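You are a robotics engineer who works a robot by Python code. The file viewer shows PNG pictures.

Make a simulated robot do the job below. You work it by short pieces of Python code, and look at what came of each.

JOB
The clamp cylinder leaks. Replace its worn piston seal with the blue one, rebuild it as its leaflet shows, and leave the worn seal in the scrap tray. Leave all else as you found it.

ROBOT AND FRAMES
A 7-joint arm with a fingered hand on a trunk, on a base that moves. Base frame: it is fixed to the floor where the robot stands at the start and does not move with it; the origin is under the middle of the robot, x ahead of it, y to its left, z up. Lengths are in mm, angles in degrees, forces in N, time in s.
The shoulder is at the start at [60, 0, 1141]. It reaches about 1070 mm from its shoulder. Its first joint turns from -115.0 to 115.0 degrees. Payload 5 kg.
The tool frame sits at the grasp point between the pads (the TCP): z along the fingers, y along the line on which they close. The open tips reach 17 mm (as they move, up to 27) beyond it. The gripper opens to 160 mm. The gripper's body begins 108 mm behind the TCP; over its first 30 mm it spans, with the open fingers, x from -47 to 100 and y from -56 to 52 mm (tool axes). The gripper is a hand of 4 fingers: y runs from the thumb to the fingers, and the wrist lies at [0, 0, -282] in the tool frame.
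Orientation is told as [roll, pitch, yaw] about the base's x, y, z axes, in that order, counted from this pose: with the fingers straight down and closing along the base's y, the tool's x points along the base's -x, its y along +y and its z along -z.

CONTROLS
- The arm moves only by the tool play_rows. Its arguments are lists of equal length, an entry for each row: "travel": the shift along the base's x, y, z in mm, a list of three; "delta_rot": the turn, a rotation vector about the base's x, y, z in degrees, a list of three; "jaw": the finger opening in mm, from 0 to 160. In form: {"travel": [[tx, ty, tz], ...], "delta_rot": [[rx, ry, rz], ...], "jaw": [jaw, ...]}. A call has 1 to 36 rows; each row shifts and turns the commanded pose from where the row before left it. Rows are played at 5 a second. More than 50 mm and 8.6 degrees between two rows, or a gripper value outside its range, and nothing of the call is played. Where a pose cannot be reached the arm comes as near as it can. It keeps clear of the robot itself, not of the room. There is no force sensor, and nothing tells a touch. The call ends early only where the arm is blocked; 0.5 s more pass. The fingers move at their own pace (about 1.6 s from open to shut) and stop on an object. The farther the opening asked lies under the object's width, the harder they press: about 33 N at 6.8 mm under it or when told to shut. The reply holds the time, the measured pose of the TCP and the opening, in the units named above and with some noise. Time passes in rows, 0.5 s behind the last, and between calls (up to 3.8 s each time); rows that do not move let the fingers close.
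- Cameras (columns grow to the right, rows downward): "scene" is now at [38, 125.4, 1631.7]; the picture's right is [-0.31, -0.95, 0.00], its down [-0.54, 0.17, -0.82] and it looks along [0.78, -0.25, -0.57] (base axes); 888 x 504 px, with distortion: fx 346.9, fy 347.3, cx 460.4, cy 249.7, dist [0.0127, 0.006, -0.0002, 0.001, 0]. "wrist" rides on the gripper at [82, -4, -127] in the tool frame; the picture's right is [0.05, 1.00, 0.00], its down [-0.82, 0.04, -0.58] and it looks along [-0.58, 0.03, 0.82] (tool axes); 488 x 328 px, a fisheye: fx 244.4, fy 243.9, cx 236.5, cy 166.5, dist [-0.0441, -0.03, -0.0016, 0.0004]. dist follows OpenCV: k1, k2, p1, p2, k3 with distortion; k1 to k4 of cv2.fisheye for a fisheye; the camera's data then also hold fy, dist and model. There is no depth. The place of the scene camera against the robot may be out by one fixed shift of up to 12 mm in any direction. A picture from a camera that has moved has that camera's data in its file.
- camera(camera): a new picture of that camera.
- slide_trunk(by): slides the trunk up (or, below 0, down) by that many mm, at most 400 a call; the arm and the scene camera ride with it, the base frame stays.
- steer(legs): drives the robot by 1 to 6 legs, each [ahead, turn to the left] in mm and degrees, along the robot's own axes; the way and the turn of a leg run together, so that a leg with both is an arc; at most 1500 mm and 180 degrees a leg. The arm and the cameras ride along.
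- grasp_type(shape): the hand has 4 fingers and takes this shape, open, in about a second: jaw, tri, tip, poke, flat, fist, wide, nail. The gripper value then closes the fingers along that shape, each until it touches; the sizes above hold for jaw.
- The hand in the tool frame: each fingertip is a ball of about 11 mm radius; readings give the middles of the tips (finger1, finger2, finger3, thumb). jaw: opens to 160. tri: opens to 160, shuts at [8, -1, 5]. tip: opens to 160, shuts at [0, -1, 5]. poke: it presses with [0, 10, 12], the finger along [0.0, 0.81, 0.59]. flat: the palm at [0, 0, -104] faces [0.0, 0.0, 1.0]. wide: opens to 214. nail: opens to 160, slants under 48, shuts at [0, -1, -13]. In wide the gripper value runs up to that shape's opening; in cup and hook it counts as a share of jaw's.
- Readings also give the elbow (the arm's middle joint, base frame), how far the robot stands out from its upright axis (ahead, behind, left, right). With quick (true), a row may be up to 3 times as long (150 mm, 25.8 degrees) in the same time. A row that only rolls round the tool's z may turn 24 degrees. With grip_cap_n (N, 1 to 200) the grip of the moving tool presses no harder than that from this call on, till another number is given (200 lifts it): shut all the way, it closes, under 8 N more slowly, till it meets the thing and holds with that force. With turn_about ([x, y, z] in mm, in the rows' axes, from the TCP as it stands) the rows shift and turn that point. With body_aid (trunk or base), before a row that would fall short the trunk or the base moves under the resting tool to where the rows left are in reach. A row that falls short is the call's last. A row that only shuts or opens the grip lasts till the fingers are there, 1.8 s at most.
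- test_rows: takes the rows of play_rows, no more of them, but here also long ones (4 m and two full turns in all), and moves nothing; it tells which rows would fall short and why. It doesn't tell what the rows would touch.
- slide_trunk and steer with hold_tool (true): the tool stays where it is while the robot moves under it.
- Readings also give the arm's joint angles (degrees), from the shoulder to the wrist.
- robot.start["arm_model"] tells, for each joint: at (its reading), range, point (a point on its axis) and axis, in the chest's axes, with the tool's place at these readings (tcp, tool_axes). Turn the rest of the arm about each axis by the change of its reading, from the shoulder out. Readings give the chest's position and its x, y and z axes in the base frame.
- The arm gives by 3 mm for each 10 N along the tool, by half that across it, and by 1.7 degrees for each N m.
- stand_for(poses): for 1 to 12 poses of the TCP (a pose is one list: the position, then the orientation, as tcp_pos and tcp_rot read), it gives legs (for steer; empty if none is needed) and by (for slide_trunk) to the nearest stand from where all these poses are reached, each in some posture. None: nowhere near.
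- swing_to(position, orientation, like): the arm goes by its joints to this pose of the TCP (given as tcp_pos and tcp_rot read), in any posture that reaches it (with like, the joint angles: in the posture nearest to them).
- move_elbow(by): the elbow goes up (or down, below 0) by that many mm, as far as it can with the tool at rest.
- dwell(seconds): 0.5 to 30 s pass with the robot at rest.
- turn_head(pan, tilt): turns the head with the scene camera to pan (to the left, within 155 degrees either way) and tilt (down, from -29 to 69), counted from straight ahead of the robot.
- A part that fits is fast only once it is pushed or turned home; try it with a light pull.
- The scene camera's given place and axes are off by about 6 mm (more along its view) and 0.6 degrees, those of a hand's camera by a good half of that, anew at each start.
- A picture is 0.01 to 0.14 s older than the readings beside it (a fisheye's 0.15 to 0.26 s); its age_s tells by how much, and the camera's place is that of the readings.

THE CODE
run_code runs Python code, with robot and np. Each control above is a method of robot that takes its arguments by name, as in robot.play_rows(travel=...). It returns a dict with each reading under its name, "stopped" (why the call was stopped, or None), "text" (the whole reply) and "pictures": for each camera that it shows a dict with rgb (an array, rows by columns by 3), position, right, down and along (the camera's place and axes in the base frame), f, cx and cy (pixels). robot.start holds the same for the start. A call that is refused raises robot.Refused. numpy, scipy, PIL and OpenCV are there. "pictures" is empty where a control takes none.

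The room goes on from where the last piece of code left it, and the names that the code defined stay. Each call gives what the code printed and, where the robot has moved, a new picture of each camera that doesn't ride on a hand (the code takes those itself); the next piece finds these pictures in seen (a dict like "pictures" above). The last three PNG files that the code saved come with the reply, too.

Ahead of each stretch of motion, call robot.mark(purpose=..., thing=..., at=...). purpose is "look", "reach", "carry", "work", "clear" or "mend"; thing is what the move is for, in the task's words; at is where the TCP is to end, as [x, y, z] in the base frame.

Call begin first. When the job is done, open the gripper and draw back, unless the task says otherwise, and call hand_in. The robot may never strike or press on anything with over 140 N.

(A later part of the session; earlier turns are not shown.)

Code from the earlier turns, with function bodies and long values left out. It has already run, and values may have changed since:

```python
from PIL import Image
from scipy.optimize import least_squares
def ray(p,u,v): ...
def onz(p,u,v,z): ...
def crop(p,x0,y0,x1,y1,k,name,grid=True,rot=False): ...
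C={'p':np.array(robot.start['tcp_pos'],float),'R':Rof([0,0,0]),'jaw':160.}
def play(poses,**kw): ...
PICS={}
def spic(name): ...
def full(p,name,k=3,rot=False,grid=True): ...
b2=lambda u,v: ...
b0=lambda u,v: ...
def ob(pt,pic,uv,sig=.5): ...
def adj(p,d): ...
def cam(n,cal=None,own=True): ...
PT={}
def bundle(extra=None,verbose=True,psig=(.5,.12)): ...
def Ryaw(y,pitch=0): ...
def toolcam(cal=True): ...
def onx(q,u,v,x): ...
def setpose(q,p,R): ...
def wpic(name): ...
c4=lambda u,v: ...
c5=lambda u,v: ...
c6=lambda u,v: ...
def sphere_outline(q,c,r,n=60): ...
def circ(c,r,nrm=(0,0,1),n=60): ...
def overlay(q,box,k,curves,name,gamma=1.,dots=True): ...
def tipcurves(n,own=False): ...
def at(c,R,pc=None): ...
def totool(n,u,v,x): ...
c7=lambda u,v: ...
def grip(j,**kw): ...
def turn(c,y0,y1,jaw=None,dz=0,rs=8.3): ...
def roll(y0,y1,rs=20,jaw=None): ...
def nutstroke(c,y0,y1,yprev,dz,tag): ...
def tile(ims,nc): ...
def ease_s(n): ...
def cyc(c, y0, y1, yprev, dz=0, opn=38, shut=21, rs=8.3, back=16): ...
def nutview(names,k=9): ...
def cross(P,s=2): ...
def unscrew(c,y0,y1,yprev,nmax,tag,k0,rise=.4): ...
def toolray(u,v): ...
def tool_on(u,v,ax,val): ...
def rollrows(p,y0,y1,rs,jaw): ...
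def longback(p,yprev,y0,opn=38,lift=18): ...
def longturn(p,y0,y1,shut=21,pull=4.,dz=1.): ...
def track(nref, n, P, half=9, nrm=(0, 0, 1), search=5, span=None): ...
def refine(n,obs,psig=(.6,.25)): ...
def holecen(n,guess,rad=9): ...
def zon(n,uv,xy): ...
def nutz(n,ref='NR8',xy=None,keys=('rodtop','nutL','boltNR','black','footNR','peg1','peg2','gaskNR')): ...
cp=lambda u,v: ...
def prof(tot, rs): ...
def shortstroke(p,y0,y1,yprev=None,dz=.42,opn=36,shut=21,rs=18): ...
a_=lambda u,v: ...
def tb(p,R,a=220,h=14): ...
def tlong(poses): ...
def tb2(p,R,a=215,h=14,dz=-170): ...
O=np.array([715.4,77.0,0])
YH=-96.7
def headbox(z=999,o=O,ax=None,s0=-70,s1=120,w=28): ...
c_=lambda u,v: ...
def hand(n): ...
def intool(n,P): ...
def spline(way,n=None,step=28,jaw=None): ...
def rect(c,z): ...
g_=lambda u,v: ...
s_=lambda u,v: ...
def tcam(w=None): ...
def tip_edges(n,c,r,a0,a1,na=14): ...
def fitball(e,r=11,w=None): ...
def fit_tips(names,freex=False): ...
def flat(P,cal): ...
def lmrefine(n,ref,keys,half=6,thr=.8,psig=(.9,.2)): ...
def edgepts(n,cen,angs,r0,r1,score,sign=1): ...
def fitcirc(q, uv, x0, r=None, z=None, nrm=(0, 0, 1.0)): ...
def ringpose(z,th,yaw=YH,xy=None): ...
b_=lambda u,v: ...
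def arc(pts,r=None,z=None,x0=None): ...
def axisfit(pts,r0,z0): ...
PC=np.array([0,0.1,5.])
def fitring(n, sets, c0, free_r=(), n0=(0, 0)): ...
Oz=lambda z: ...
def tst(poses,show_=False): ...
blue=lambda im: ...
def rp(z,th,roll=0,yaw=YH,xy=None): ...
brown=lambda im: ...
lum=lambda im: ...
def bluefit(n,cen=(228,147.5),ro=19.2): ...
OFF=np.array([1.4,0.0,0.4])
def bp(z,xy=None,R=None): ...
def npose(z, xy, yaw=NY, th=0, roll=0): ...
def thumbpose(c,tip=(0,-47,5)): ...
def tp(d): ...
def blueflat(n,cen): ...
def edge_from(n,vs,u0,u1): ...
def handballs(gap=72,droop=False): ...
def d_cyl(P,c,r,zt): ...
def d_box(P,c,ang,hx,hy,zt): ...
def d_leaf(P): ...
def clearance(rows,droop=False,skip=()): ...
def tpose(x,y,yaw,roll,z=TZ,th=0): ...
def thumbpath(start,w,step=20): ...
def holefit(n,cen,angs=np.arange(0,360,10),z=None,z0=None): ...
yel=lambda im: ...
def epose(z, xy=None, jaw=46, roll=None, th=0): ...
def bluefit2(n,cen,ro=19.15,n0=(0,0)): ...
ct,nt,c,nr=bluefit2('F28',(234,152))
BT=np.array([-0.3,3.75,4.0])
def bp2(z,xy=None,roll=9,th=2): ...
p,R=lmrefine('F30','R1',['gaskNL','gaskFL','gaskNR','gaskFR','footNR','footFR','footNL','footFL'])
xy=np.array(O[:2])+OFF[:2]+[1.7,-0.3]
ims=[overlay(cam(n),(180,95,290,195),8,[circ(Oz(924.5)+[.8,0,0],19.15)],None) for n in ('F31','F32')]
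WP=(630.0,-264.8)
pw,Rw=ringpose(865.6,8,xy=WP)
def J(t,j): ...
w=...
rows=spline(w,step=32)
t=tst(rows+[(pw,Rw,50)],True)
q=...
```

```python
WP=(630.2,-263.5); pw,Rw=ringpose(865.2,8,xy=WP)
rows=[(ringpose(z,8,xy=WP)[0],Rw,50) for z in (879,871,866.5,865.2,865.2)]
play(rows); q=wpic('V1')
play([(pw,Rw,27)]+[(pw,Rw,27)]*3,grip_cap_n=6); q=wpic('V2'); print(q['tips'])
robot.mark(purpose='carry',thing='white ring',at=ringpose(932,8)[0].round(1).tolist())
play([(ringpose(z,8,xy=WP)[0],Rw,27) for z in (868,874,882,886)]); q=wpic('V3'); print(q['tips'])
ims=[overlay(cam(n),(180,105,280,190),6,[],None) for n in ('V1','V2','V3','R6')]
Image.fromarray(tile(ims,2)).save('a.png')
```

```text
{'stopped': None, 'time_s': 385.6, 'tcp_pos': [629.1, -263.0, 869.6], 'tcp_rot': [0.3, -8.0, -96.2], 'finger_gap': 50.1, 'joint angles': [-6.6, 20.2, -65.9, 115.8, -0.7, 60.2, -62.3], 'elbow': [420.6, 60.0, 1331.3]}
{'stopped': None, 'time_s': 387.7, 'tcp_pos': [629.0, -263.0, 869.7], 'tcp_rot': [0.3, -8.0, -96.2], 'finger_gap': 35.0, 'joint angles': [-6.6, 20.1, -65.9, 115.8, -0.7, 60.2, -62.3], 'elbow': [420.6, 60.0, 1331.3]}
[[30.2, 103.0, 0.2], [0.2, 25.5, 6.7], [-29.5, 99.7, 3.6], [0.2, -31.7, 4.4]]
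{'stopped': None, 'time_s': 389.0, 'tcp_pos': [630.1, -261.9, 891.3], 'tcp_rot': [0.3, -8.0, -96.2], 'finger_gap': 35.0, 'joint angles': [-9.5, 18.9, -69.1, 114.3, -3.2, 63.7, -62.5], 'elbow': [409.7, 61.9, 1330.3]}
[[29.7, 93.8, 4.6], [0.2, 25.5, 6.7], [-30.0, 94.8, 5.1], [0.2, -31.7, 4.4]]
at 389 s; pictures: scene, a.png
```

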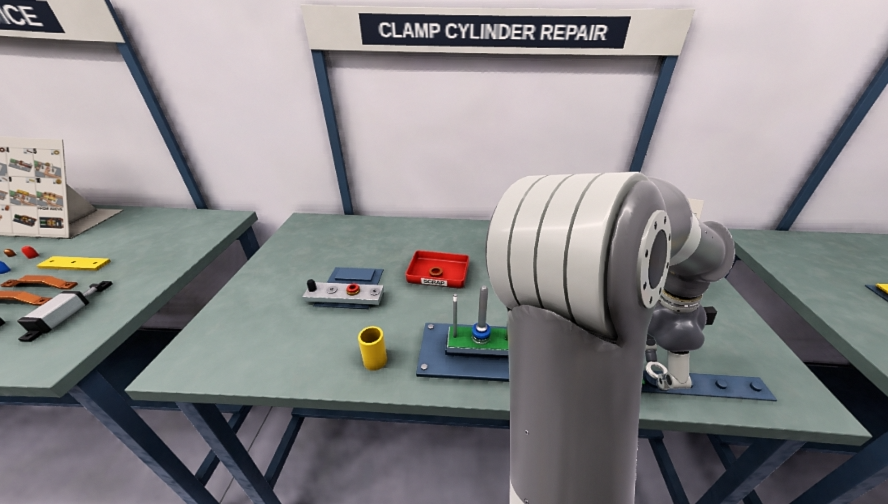

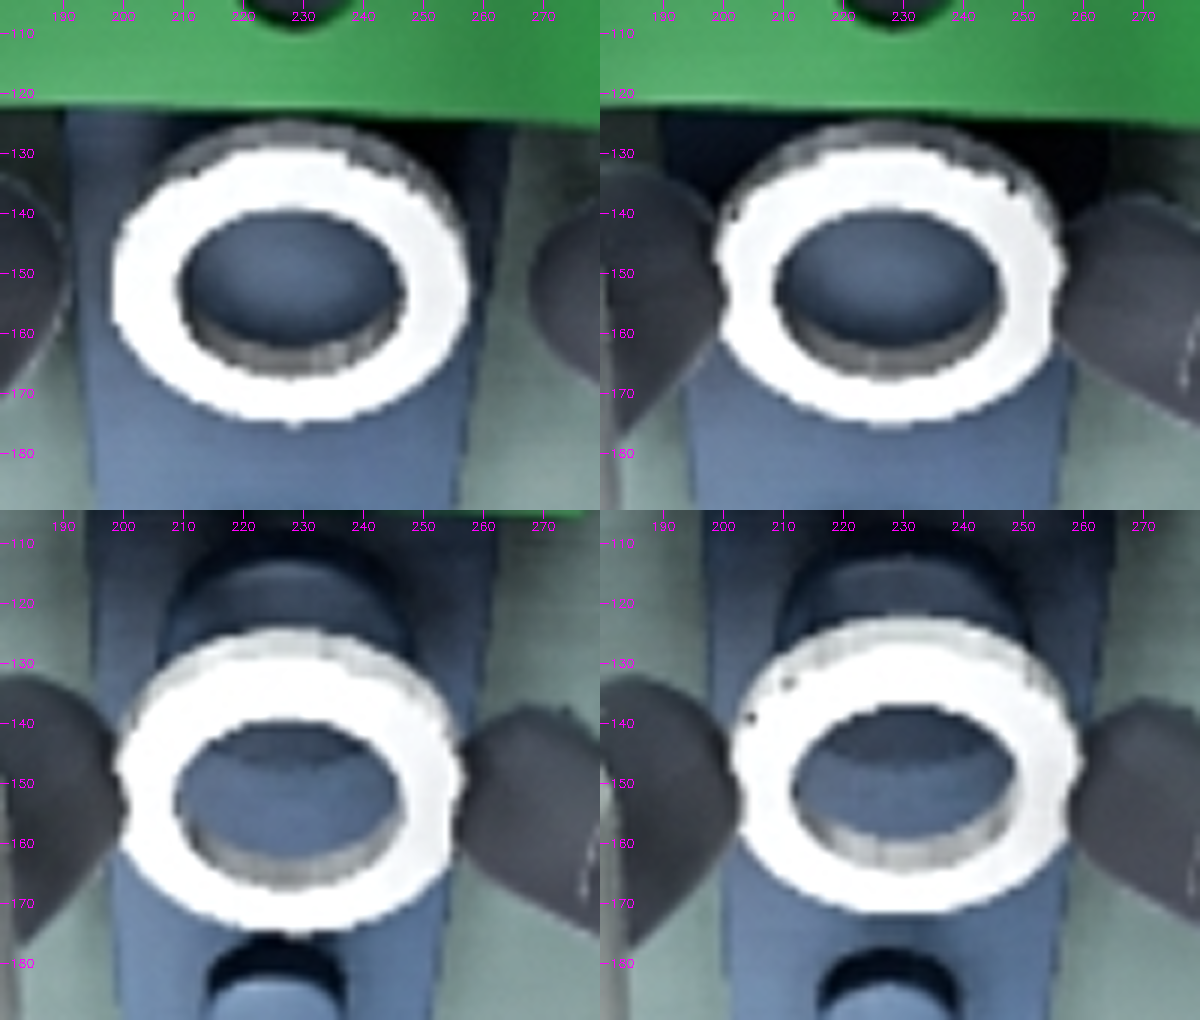

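```python
e8=edgepts('V3',(227.7,152.5),np.arange(215,330,10),17,33,lum,-1)
ei=edgepts('V3',(227.7,153),np.arange(0,360,15),8,22,lum,1)
c,nr,rs,e=fitring('V3',[(e8,19.35,0),(ei[:13],12.1,0)],[629,-263,888]); print(c,np.degrees(nr[:2]),e,intool('V3',c))
WT=np.array([0.2,-0.95,2.2])
def wp(z,xy=None,th=9,jaw=27):
    R=Ryaw(YH,-th); c=np.array([*((np.array(O[:2])+OFF[:2]+[.7,0]) if xy is None else xy),z+OFF[2]]); return c-R@WT,R,jaw
w=[wp(935,(634,-255),8),wp(1010,(660,-150),8),wp(1056,(695,-30),8.5),wp(1064,(713,48)),wp(1058)]
rows=spline(w,step=28); rows+=[wp(z) for z in (1054,1050,1040,1024,1003,982,964,952,946,946,946)]
print(len(rows),[ (r[0]+r[1]@WT).round(0).tolist() for r in rows]); print(clearance(rows,droop=True))
t=tst(rows+[wp(932)],True); print(t)
if t.startswith('every'):
    play(rows); q=wpic('V4'); p,R=lmrefine('V4','R1',['gaskNL','gaskFL','gaskNR','gaskFR','footNR','footFR','footNL','footFL'])
    print('ring top',(p+R@WT).round(1),'rod top',intool('V4',PT['rodtop']).round(1)); q=cam('V4'); full(q,'b.png',3)
    im=overlay(q,(180,85,290,195),10,[circ(Oz(924.5)+[.8,0,0],19.15),circ(p+R@WT,12.3)],'a.png')
```

```text
[ 629.4383571  -261.33787333  890.44392265] [-1.06890833 -1.99564105] 0.22814763251190617 [ 0.60178154 -0.722556    0.776143  ]
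30 [[630.0, -263.0, 896.0], [631.0, -261.0, 911.0], [633.0, -256.0, 932.0], [637.0, -246.0, 951.0], [642.0, -228.0, 968.0], [647.0, -204.0, 983.0], [653.0, -179.0, 996.0], [659.0, -154.0, 1008.0], [665.0, -132.0, 1020.0], [672.0, -109.0, 1031.0], [679.0, -85.0, 1041.0], [686.0, -61.0, 1049.0], [693.0, -37.0, 1055.0], [700.0, -12.0, 1059.0], [706.0, 14.0, 1062.0], [711.0, 39.0, 1064.0], [715.0, 59.0, 1063.0], [717.0, 71.0, 1060.0], [718.0, 77.0, 1058.0], [718.0, 77.0, 1054.0], [718.0, 77.0, 1050.0], [718.0, 77.0, 1040.0], [718.0, 77.0, 1024.0], [718.0, 77.0, 1003.0], [718.0, 77.0, 982.0], [718.0, 77.0, 964.0], [718.0, 77.0, 952.0], [718.0, 77.0, 946.0], [718.0, 77.0, 946.0], [718.0, 77.0, 946.0]]
{'barrel': (139.5, 29, 8), 'rod': (3.5, 29, 0), 'tieL': (30.2, 29, 13), 'tieR': (36.5, 14, 4), 'plate': (70.9, 29, 4), 'foot': (33.2, 29, 4), 'tray': (112.9, 29, 10), 'head': (223.6, 27, 10), 'leaf': (70.4, 0, 14), 'boltNL': (122.1, 27, 0), 'boltFL': (105.1, 27, 10)}
every row is in reach
fingertips at the last pose, as now bent (base frame): [[814.0, 96.0, 926.0], [743.0, 74.0, 929.0], [809.0, 37.0, 934.0], [687.0, 80.0, 931.0]]
{'stopped': None, 'time_s': 395.2, 'tcp_pos': [718.5, 77.8, 948.1], 'tcp_rot': [0.1, -9.0, -96.2], 'finger_gap': 34.4, 'joint angles': [-47.7, 11.2, -57.5, 107.5, -22.3, 80.7, -12.4], 'elbow': [345.5, 110.0, 1348.0]}
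V4 ['gaskNL', 'gaskFL', 'gaskNR', 'gaskFR', 'footNR', 'footFR', 'footNL', 'footFL'] res [ 0.   0.  -0.1  0.   0.2 -0.2 -0.   0.1 -0.7  0.3  0.3 -0.2  0.   0.3
 -0.1 -0.2] hand [717.85  77.72 947.86] [ -0.    -9.03 -96.15] cmd [718.46  77.03 948.6 ]
ring top [716.9  77.7 945.7] rod top [-14.9  -2.3 -89.6]
at 395 s; pictures: scene, b.png, a.png
```

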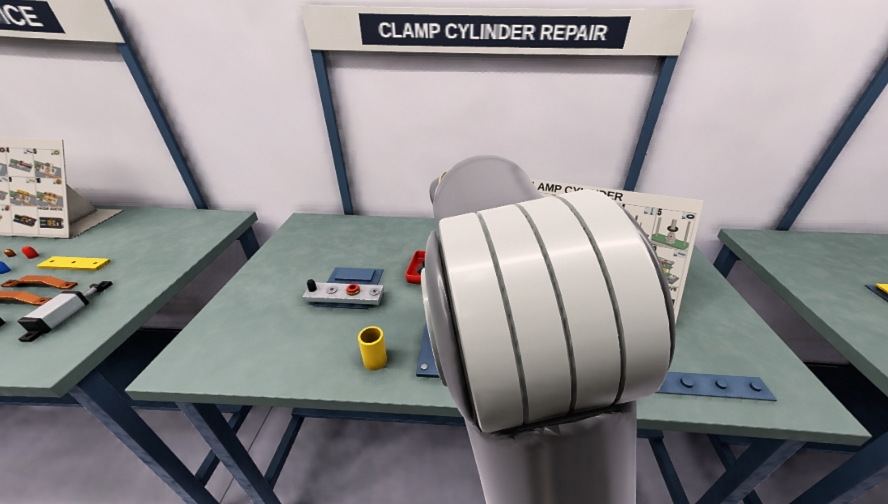

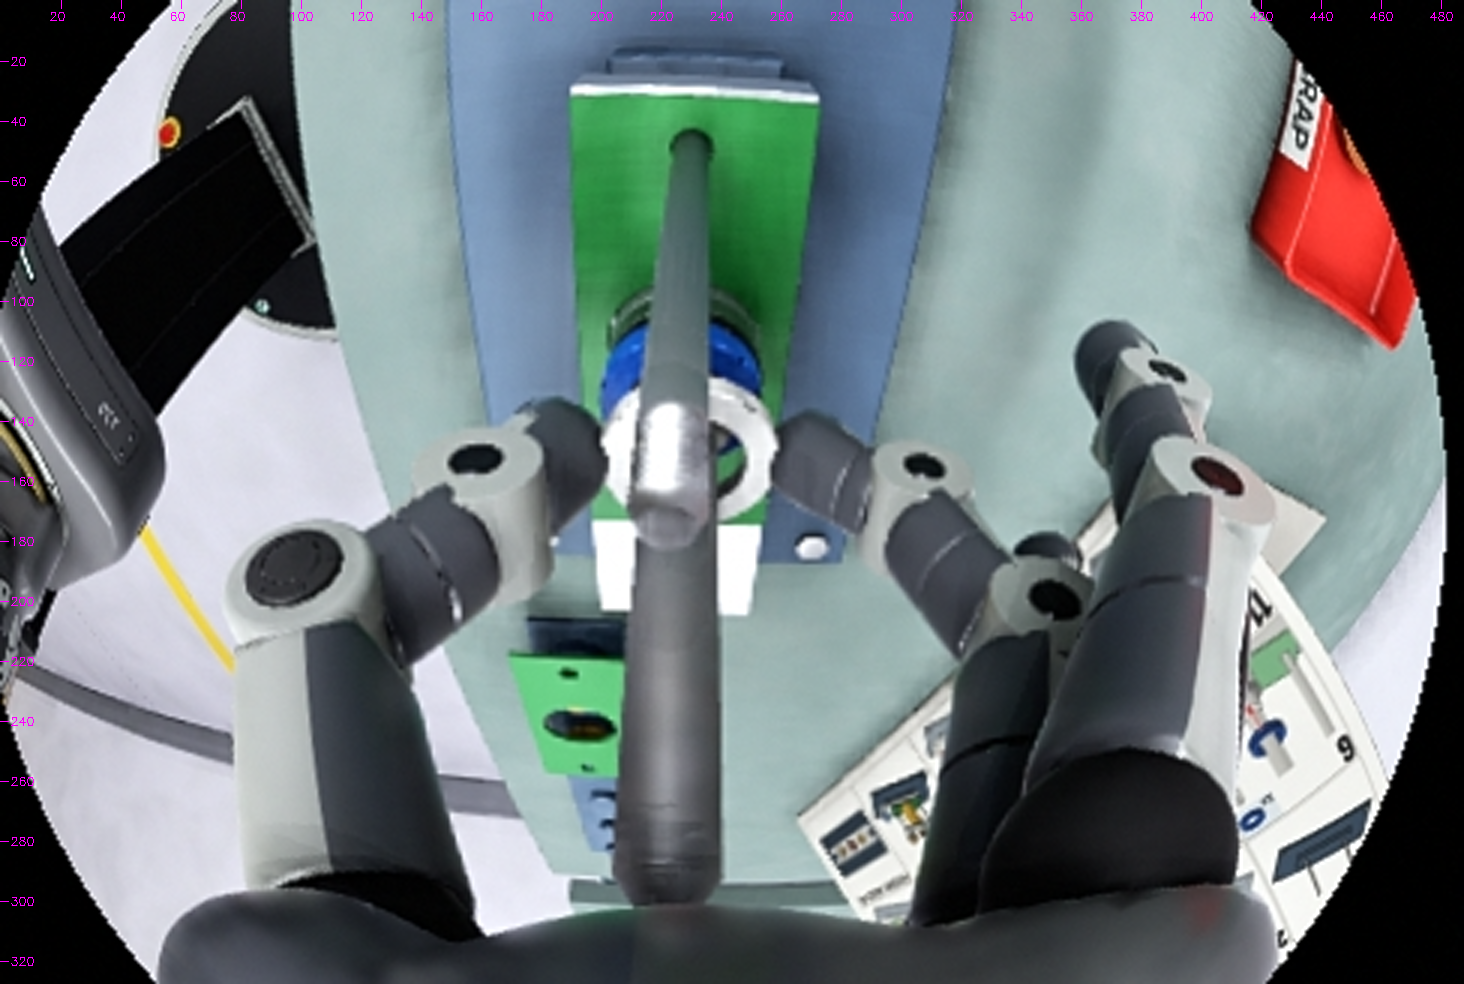

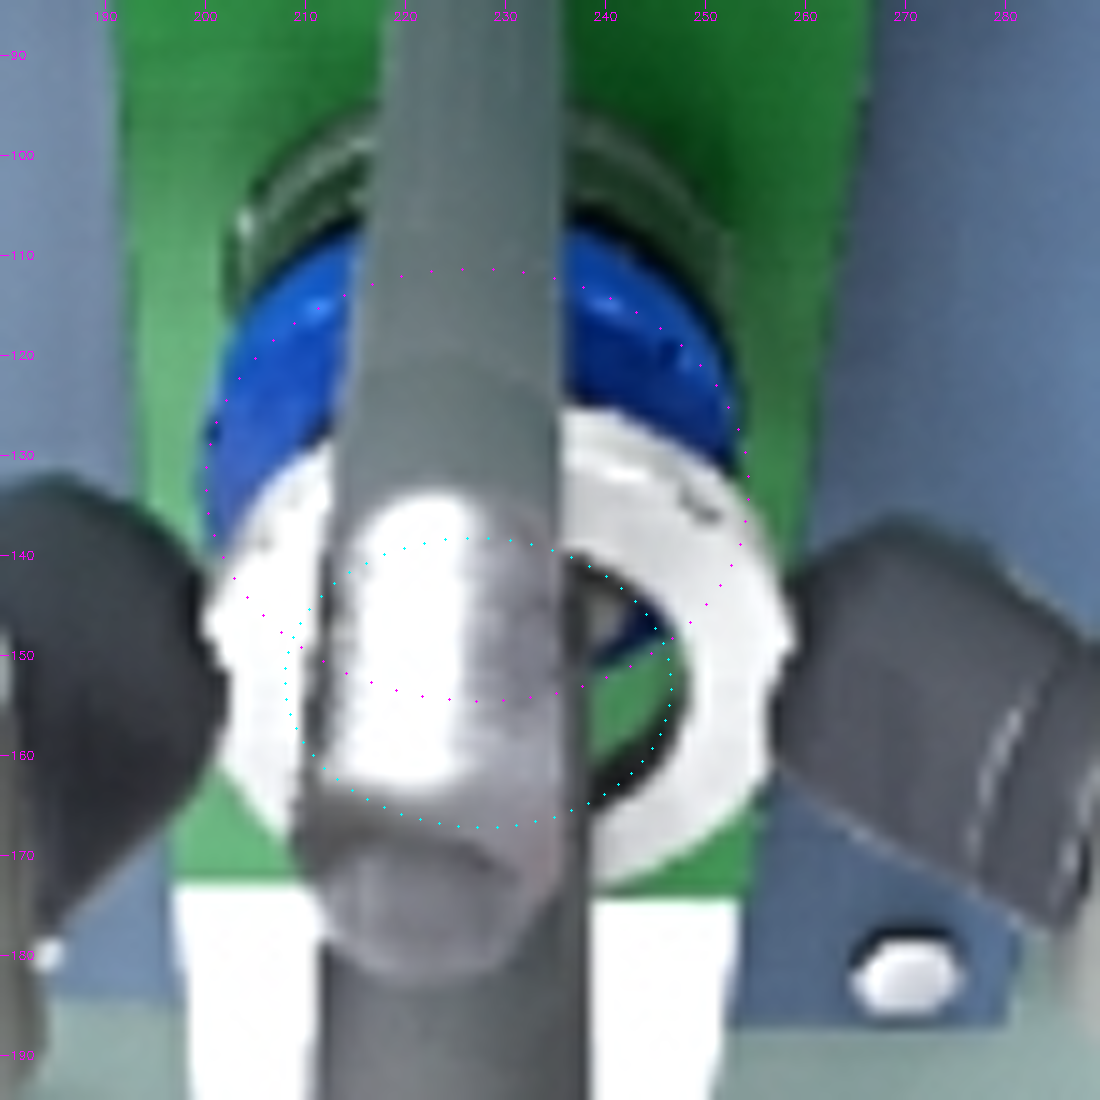

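```python
xy=np.array(O[:2])+OFF[:2]+[.7-1.9,-0.2]
play([wp(z,xy) for z in (944,940,936,932.8,932.8)]); q=wpic('V5')
robot.mark(purpose='clear',thing='white ring',at=C['p'].round(1).tolist())
play([(C['p'],C['R'],52),(C['p'],C['R'],52)]); q=wpic('V6')
p,R=lmrefine('V6','R1',['gaskNL','gaskFL','gaskNR','gaskFR','footNR','footFR','footNL','footFL'])
ims=[overlay(cam(n),(180,95,290,195),8,[circ(Oz(930.5)+[.5,0,0],19.3)],None) for n in ('V5','V6','R1','R2')]
Image.fromarray(tile(ims,2)).save('a.png')
```

```text
{'stopped': None, 'time_s': 396.4, 'tcp_pos': [715.8, 77.0, 934.4], 'tcp_rot': [0.0, -9.0, -96.2], 'finger_gap': 34.4, 'joint angles': [-47.3, 11.7, -57.2, 109.2, -21.0, 78.2, -11.7], 'elbow': [349.0, 110.4, 1347.7]}
{'stopped': None, 'time_s': 398.1, 'tcp_pos': [715.8, 76.8, 934.6], 'tcp_rot': [0.1, -9.0, -96.2], 'finger_gap': 51.5, 'joint angles': [-47.3, 11.7, -57.2, 109.2, -21.1, 78.1, -11.7], 'elbow': [349.0, 110.4, 1347.7]}
V6 ['gaskNL', 'gaskFL', 'gaskNR', 'gaskFR', 'footNR', 'footFR', 'footNL', 'footFL'] res [-0.   0.1 -0.1 -0.  -0.1 -0.1  0.2 -0.6 -0.4  0.2  0.1  0.2 -0.   0.1
  0.2 -0. ] hand [715.41  76.65 934.79] [ 2.000e-02 -9.040e+00 -9.618e+01] cmd [716.56  76.83 935.4 ]
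at 398 s; pictures: scene, a.png
```

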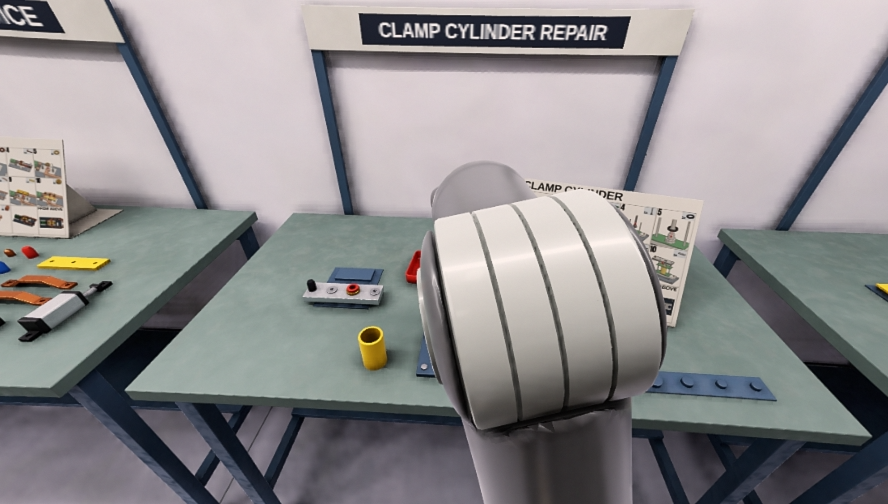

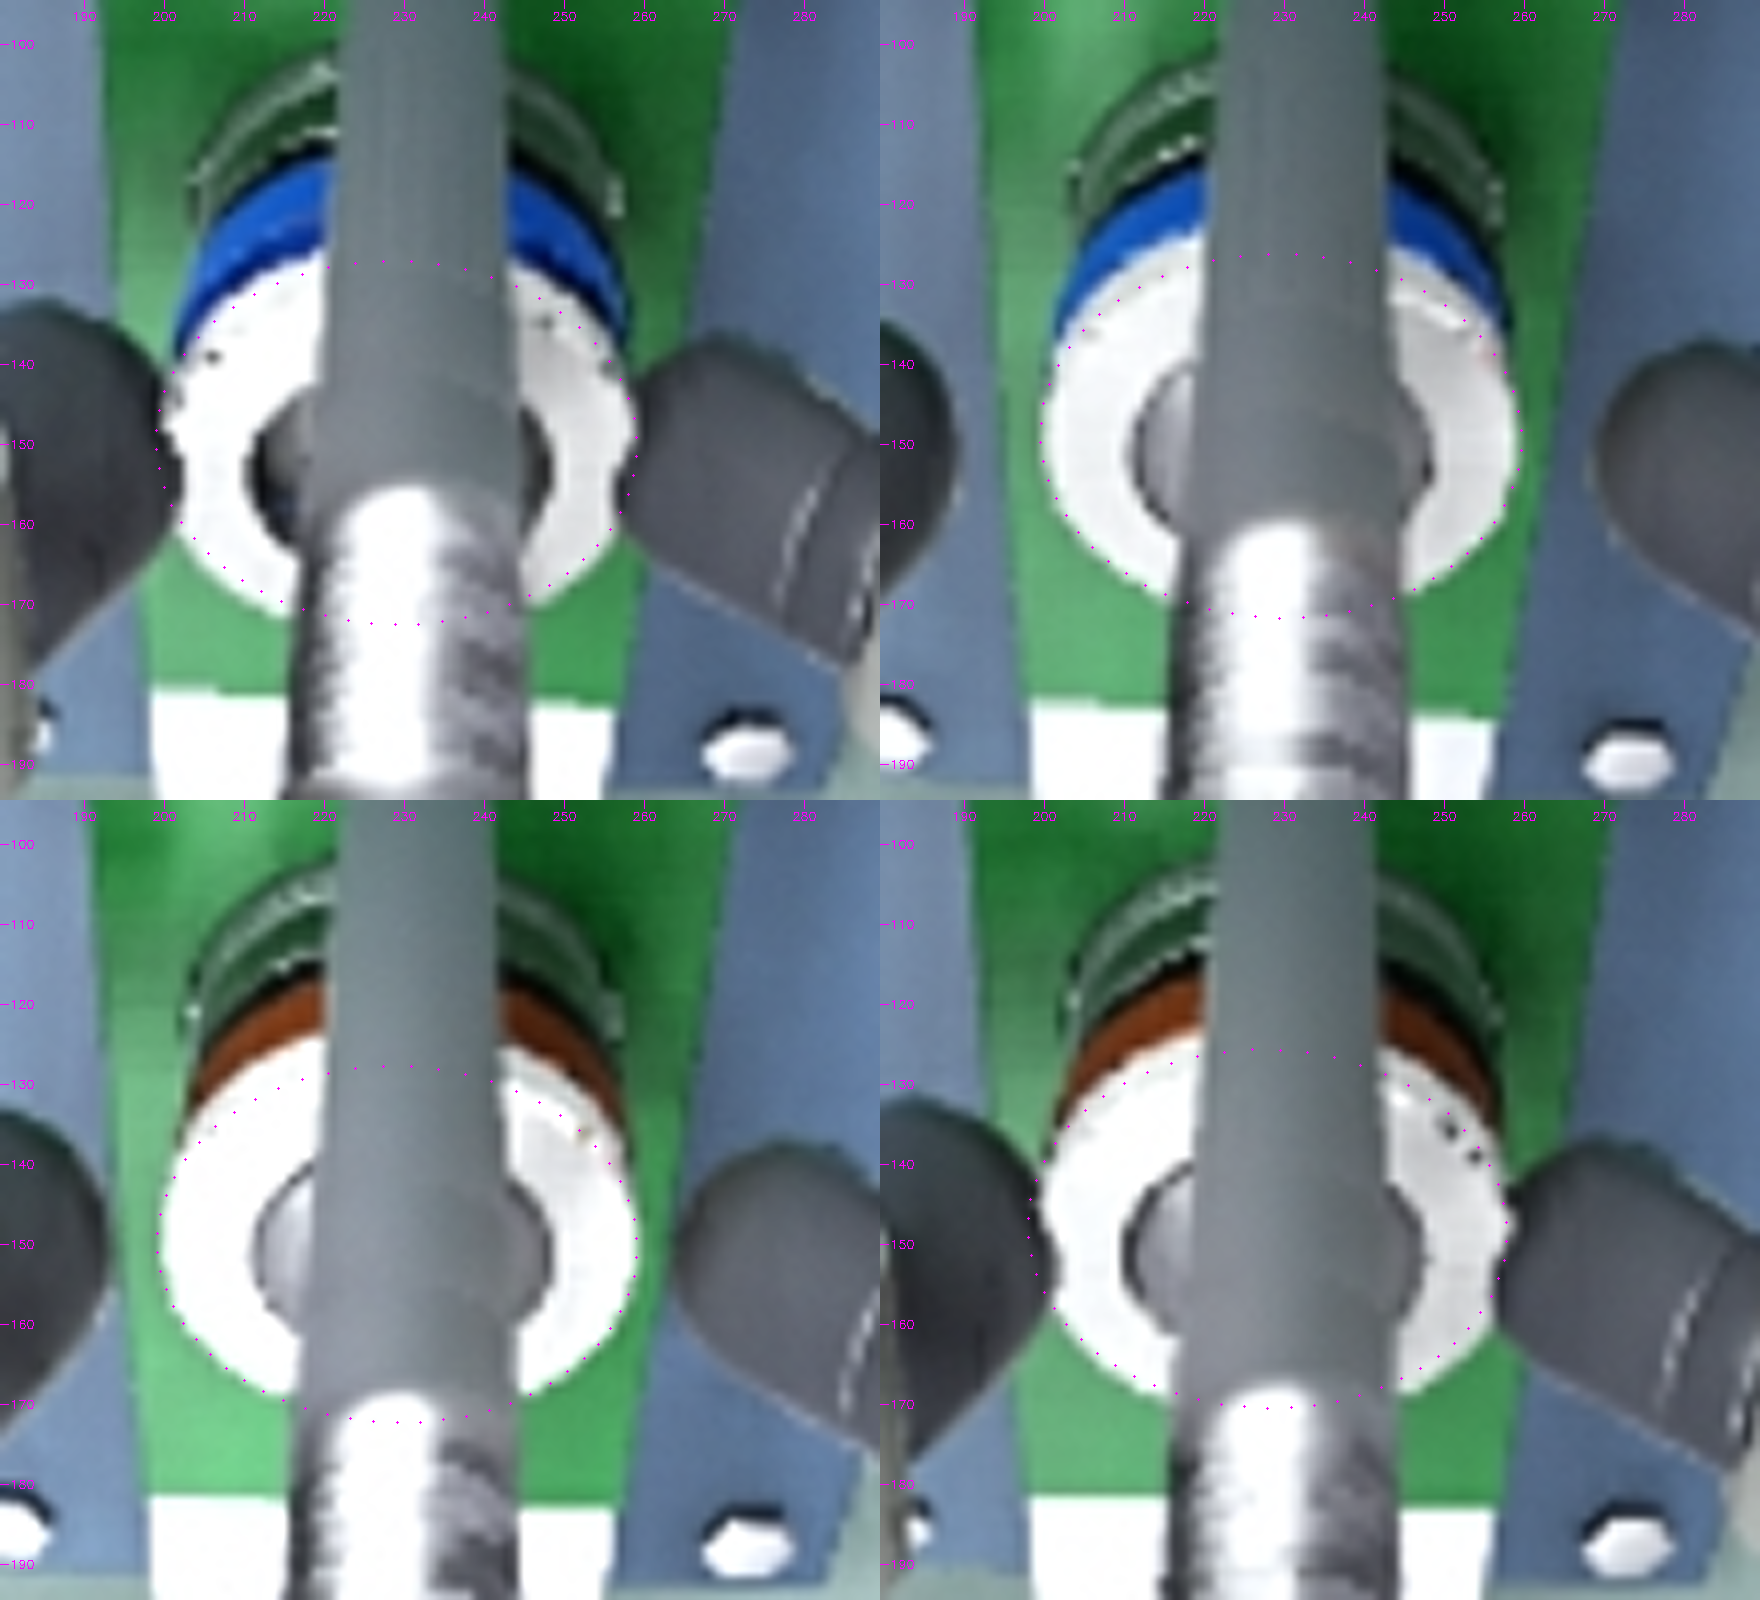

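```python
BP=(705.3,301.8)
pb,Rb=ringpose(920.5,0,xy=BP)
robot.mark(purpose='reach',thing='barrel',at=pb.round(1).tolist())
w=[wp(990,xy,9,54),wp(1042,xy,8,58),(*ringpose(1062,6,xy=(716,110)),62),(*ringpose(1045,3,xy=(711,210)),64),(*ringpose(990,0,xy=(706,290)),64),(*ringpose(950,0,xy=BP),64)]
rows=spline(w,step=30); rows+=[rows[-1]]*2
print(len(rows),[ (r[0]+r[1]@PC).round(0).tolist() for r in rows]); print(clearance(rows))
t=tst(rows+[(pb,Rb,64)],True); print(t)
if t.startswith('every'):
    play(rows); q=wpic('A0'); full(q,'a.png',3)
```

```text
18 [[717.0, 76.0, 938.0], [717.0, 76.0, 954.0], [717.0, 76.0, 979.0], [717.0, 76.0, 1011.0], [717.0, 76.0, 1039.0], [716.0, 98.0, 1059.0], [715.0, 127.0, 1061.0], [714.0, 157.0, 1057.0], [712.0, 187.0, 1051.0], [711.0, 215.0, 1043.0], [709.0, 244.0, 1031.0], [707.0, 270.0, 1013.0], [706.0, 289.0, 992.0], [706.0, 297.0, 972.0], [705.0, 301.0, 957.0], [705.0, 302.0, 950.0], [705.0, 302.0, 950.0], [705.0, 302.0, 950.0]]
{'barrel': (15.3, 17, 0), 'rod': (8.2, 0, 7), 'tieL': (30.0, 0, 13), 'tieR': (46.3, 0, 17), 'plate': (65.1, 0, 4), 'foot': (28.7, 0, 4), 'tray': (99.8, 0, 10), 'head': (83.8, 17, 10), 'leaf': (112.3, 0, 14), 'boltNL': (116.9, 0, 0), 'boltFL': (115.7, 15, 14)}
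every row is in reach
fingertips at the last pose, as now bent (base frame): [[828.0, 319.0, 936.0], [740.0, 298.0, 918.0], [826.0, 259.0, 941.0], [667.0, 306.0, 921.0]]
{'stopped': None, 'time_s': 402.0, 'tcp_pos': [705.3, 301.9, 954.1], 'tcp_rot': [0.2, -0.2, -96.2], 'finger_gap': 62.2, 'joint angles': [-58.8, 18.4, -50.7, 98.1, -9.4, 83.8, 0.8], 'elbow': [343.7, 168.3, 1332.2]}
at 402 s; pictures: scene, a.png
```

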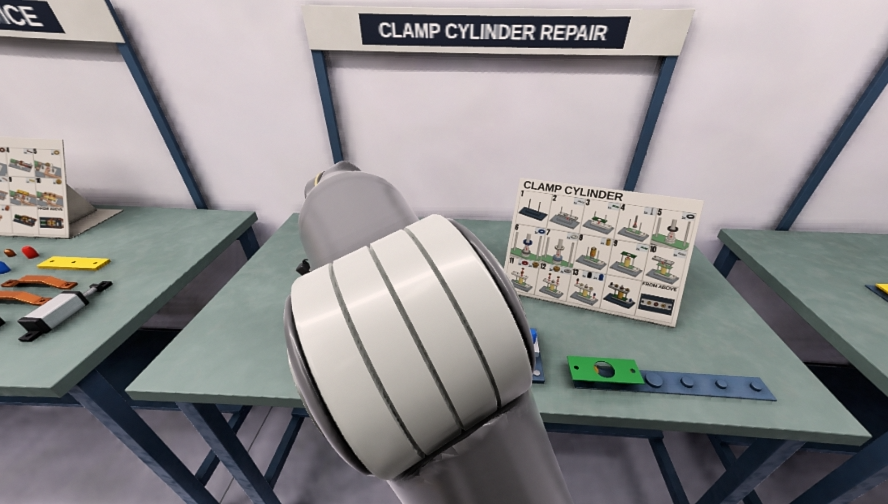

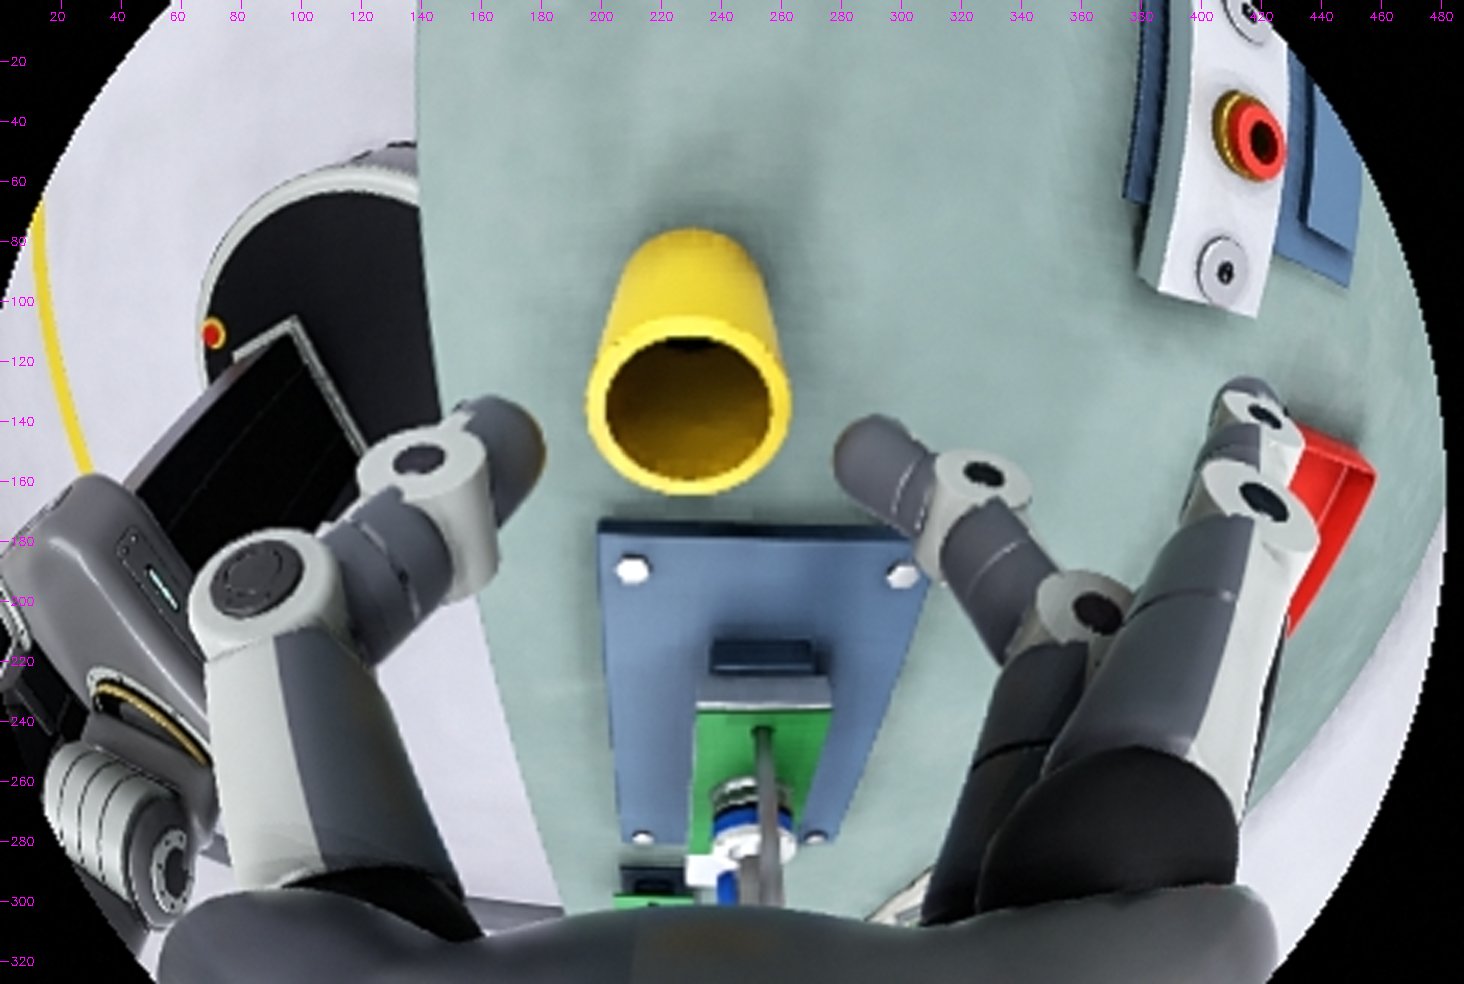

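```python
def barfit(n,cen,r0,r1,zg):
    eb=edgepts(n,cen,np.arange(0,360,10),r0,r1,lambda im: im[:,:,1]+im[:,:,0],1)
    g=onz(cam(n),*cen,zg); c,_,e=fitcirc(cam(n),eb,g,r=20); print(n,c,e,'tool',intool(n,c).round(2)); return c,eb
c,eb=barfit('A0',(229.3,136),18,31,929)
print(hand('A0')[0],C['p'])
crop(PICS['A0'],215,235,290,305,16,'a.png')
```

```text
A0 [705.02 301.04 927.83] 0.18 tool [-0.79 -0.28 26.27]
[705.3 301.9 954.1] [705.20068294 301.81166707 955.        ]
at 402 s; pictures: a.png
```

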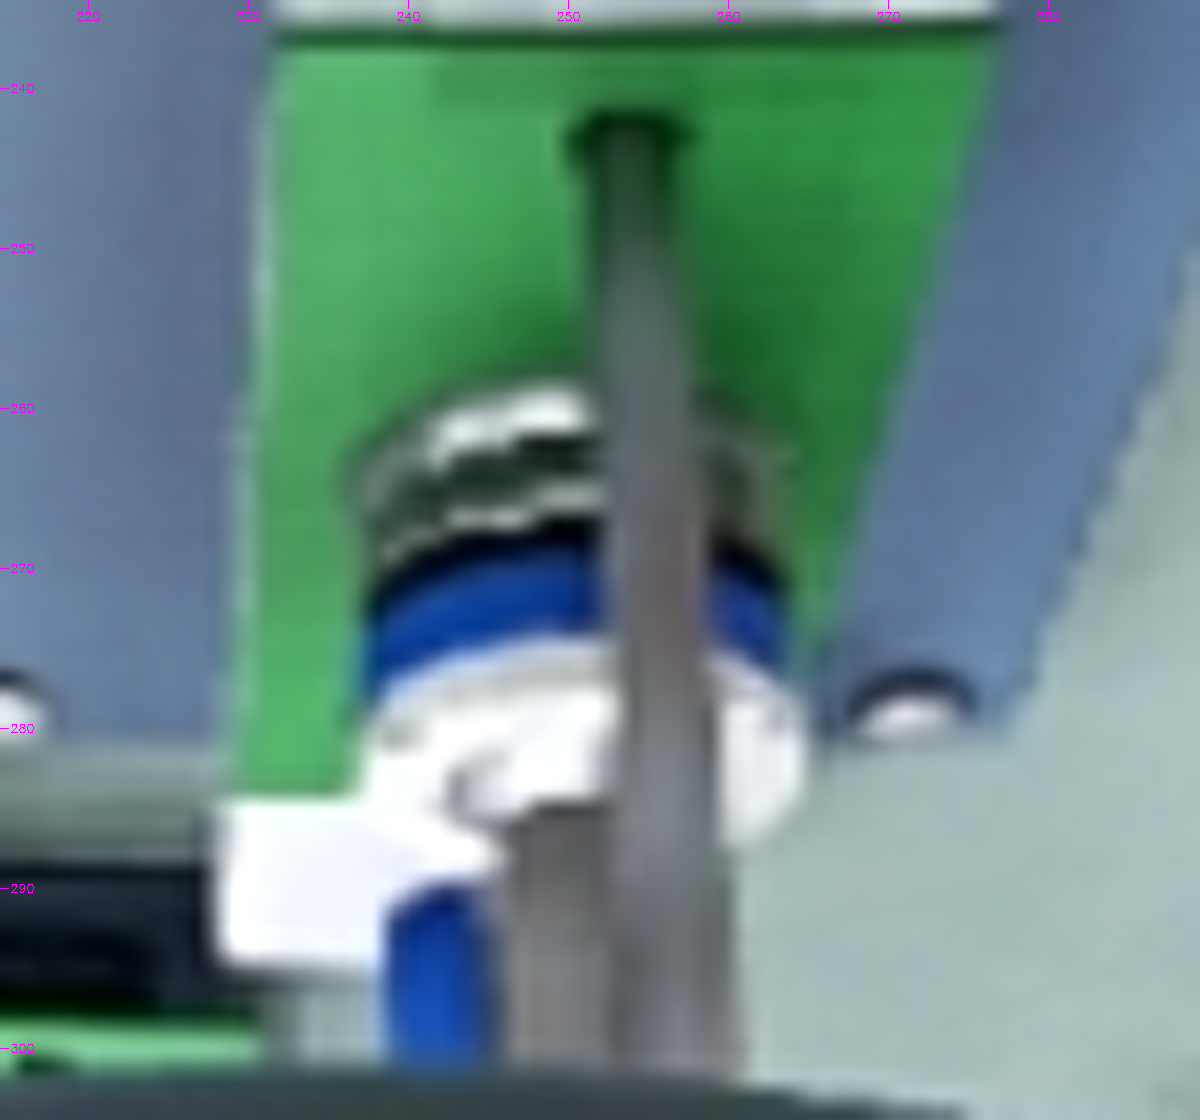

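```python
BP=(705.0,301.6); pb,Rb=ringpose(920.5,0,xy=BP)
play([(ringpose(z,0,xy=BP)[0],Rb,j) for z,j in ((943,64),(932,64),(923.5,60),(920.5,56),(920.5,56))]); q=wpic('A1'); barfit('A1',(229,160),24,38,929)
play([(pb,Rb,38)]*3,grip_cap_n=15); q=wpic('A2'); print(q['tips']); barfit('A2',(229,160),24,38,929)
robot.mark(purpose='carry',thing='barrel',at=ringpose(969,0)[0].round(1).tolist())
play([(ringpose(z,0,xy=BP)[0],Rb,38) for z in (923,930,942,950,950)]); q=wpic('A3'); print(q['tips']); barfit('A3',(229,160),24,38,959)
ims=[overlay(cam(n),(175,75,285,205),5,[],None) for n in ('A1','A2','A3')]
Image.fromarray(tile(ims,3)).save('a.png')
```

```text
{'stopped': None, 'time_s': 403.2, 'tcp_pos': [703.9, 302.7, 926.7], 'tcp_rot': [0.2, -0.2, -96.2], 'finger_gap': 55.4, 'joint angles': [-57.9, 19.8, -49.8, 100.7, -6.4, 79.2, 1.3], 'elbow': [348.6, 178.5, 1327.5]}
A1 [703.92 302.7  929.69] 3.79 tool [-0.01  0.03 -2.99]
{'stopped': None, 'time_s': 404.9, 'tcp_pos': [703.8, 302.6, 926.5], 'tcp_rot': [0.2, -0.2, -96.2], 'finger_gap': 44.0, 'joint angles': [-57.9, 19.8, -49.8, 100.8, -6.4, 79.1, 1.4], 'elbow': [348.6, 178.5, 1327.5]}
[[29.6, 105.1, -0.4], [0.1, 31.6, 6.0], [-29.4, 104.7, -1.6], [0.3, -34.0, 3.8]]
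A2 [704.28 302.88 930.43] 2.88 tool [ 0.32  0.46 -3.93]
{'stopped': None, 'time_s': 406.4, 'tcp_pos': [703.8, 302.9, 955.8], 'tcp_rot': [0.2, -0.2, -96.2], 'finger_gap': 44.0, 'joint angles': [-58.3, 18.2, -50.0, 98.1, -9.7, 83.7, 1.1], 'elbow': [343.4, 168.7, 1333.8]}
[[30.2, 93.5, 4.1], [0.1, 31.6, 6.0], [-30.3, 95.4, 4.3], [0.3, -34.0, 3.8]]
A3 [704.31 302.88 959.24] 0.19 tool [ 0.02  0.52 -3.44]
at 406 s; pictures: scene, a.png
```

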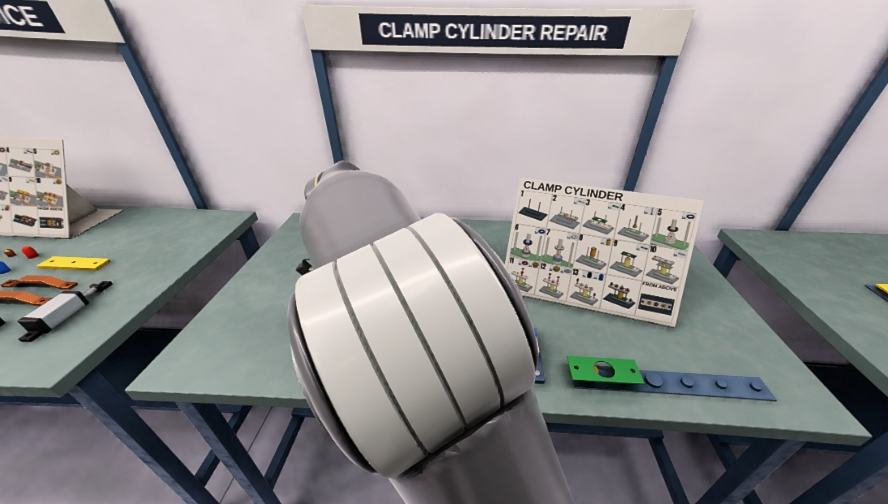

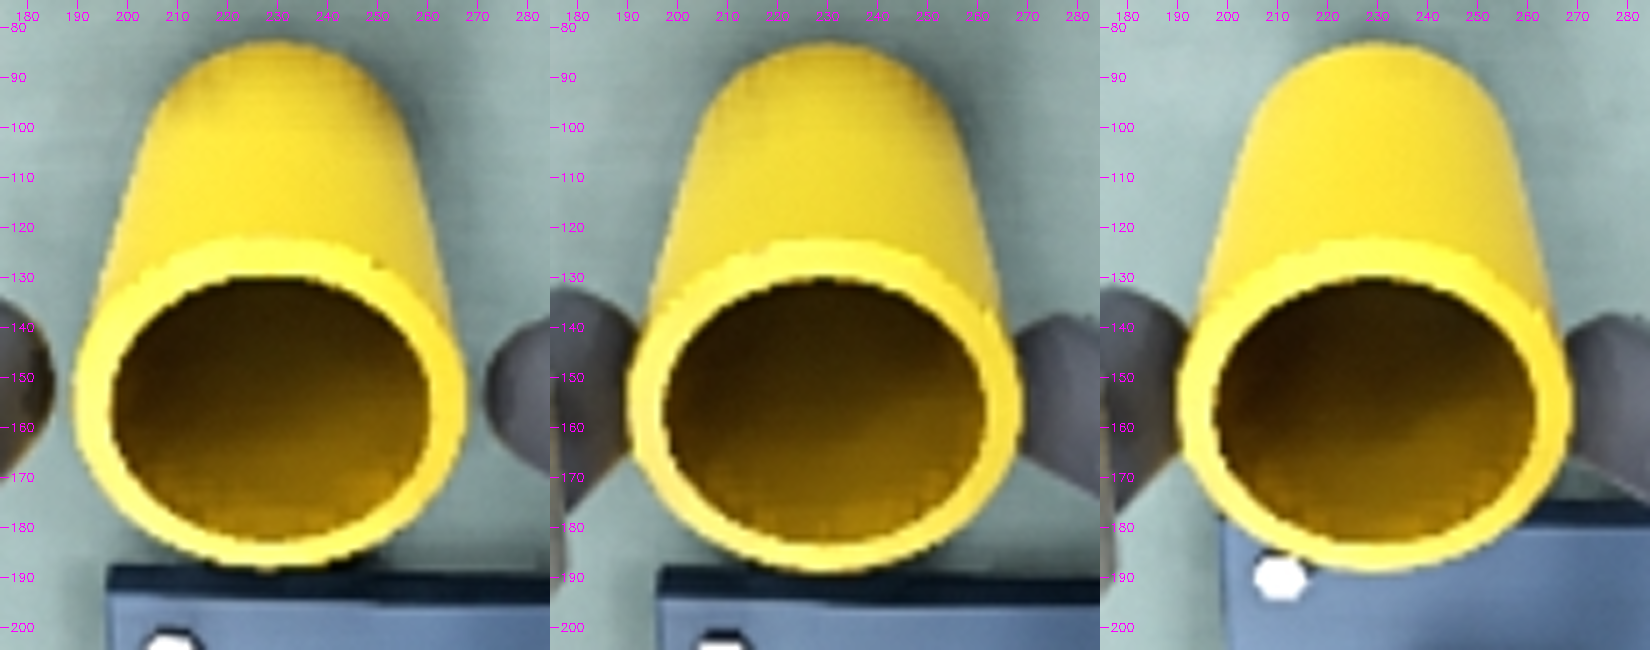

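```python
yb=lambda im: im[:,:,0]+im[:,:,1]-2*im[:,:,2]
def barbot(n,L=79.5):
    p,R=hand(n); ct,_=barfit(n,(229.5,157),24,38,p[2]+3.5)
    e=edgepts(n,(230.3,107),np.arange(25,160,7),18,30,yb,-1)
    g=ct-[0,0,L]; q=cam(n); D=np.array([ray(q,*u)[1] for u in e]); o=q['position']; P=o+D*((g[2]-o[2])/D[:,2])[:,None]
    s=least_squares(lambda v:np.linalg.norm(P[:,:2]-v,axis=1)-24.5,g[:2],loss='soft_l1',f_scale=.15)
    cb=np.r_[s.x,g[2]]; print(n,'bottom',cb.round(2),np.std(s.fun).round(2),'tool',intool(n,cb).round(2)); return intool(n,ct),intool(n,cb)
for n in ('A1','A2','A3'): tt,tb=barbot(n)
BB=np.array([0.,0.3,76.0])
def bpz(zb,xy=None):
    R=Ryaw(YH); c=np.array([*((np.array([715.8,77.0])+OFF[:2]) if xy is None else xy),zb+OFF[2]]); return c-R@BB,R,38
w=[bpz(940,(706,296)),bpz(1015,(709,240)),bpz(1050,(713,160)),bpz(1056,(716.5,95)),bpz(1050)]
rows=spline(w,step=28); rows+=[bpz(z) for z in (1046,1038,1024,1004,982,962,949,943,943,943)]
print(len(rows),[ (r[0]+r[1]@BB).round(0).tolist() for r in rows])
print(tst(rows+[bpz(898)],True))
```

```text
A1 [703.81 302.62 929.39] 2.92 tool [-0.1  -0.07 -2.69]
A1 bottom [703.72 303.22 849.89] 0.11 tool [ 0.77 -0.51 76.81]
A2 [704.26 302.22 929.34] 0.19 tool [-0.34  0.51 -2.84]
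A2 bottom [703.8  302.84 849.84] 0.11 tool [ 0.51 -0.29 76.66]
A3 [704.24 302.37 958.45] 0.17 tool [-0.49  0.5  -2.65]
A3 bottom [703.87 303.2  878.95] 0.08 tool [ 0.57 -0.23 76.85]
25 [[705.0, 301.0, 886.0], [705.0, 301.0, 902.0], [706.0, 298.0, 924.0], [706.0, 294.0, 949.0], [707.0, 281.0, 973.0], [708.0, 263.0, 996.0], [709.0, 242.0, 1014.0], [710.0, 221.0, 1028.0], [711.0, 196.0, 1040.0], [713.0, 169.0, 1049.0], [714.0, 143.0, 1053.0], [715.0, 116.0, 1056.0], [716.0, 95.0, 1056.0], [717.0, 83.0, 1053.0], [717.0, 77.0, 1050.0], [717.0, 77.0, 1046.0], [717.0, 77.0, 1038.0], [717.0, 77.0, 1024.0], [717.0, 77.0, 1004.0], [717.0, 77.0, 982.0], [717.0, 77.0, 962.0], [717.0, 77.0, 949.0], [717.0, 77.0, 943.0], [717.0, 77.0, 943.0], [717.0, 77.0, 943.0]]
every row is in reach
fingertips at the last pose, as now bent (base frame): [[813.0, 97.0, 970.0], [748.0, 74.0, 968.0], [807.0, 38.0, 970.0], [682.0, 81.0, 970.0]]
at 406 s; pictures: scene
```

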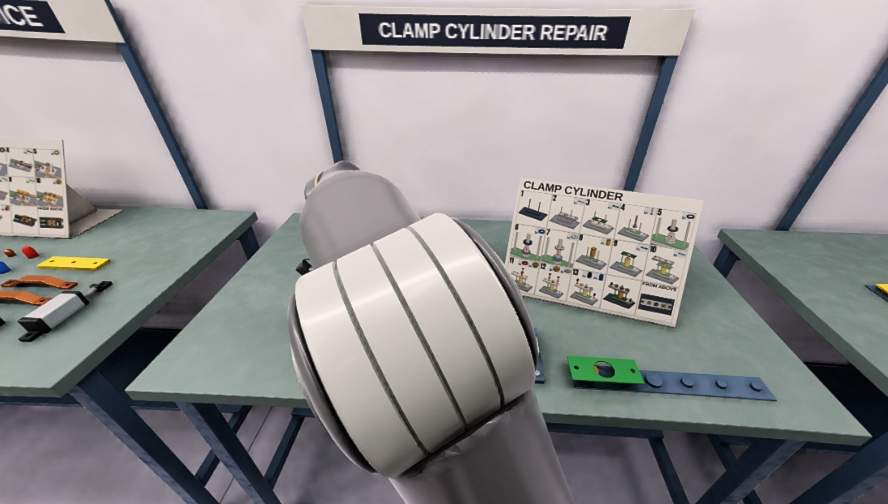

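```python
BB=np.array([0.45,-0.15,76.8])
w=[bpz(940,(706,296)),bpz(1015,(709,240)),bpz(1050,(713,160)),bpz(1056,(716.5,95)),bpz(1050)]
rows=spline(w,step=28); rows+=[bpz(z) for z in (1046,1038,1024,1004,982,962,949,943,943,943)]
play(rows); q=wpic('A4'); s=spic('SA4')
p,R=lmrefine('A4','R1',['gaskNL','gaskFL','gaskNR','gaskFR','footNR','footFR','footNL','footFL'])
tt,tb=barbot('A4'); full(q,'a.png',3)
```

```text
{'stopped': None, 'time_s': 411.5, 'tcp_pos': [715.4, 77.6, 1019.5], 'tcp_rot': [0.2, -0.2, -96.3], 'finger_gap': 44.0, 'joint angles': [-47.4, 4.2, -59.4, 101.5, -23.6, 91.1, -19.4], 'elbow': [323.2, 68.8, 1355.1]}
A4 ['gaskNL', 'footNL'] res [ 0.  -0.1  0.   0.2] hand [ 715.35   76.71 1019.74] [  0.2   -0.33 -96.29] cmd [ 717.3    76.54 1020.2 ]
A4 [ 715.87   76.57 1022.69] 0.19 tool [-0.1   0.54 -2.95]
A4 bottom [715.54  77.06 943.19] 0.19 tool [ 0.81 -0.12 76.54]
at 412 s; pictures: scene, a.png
```

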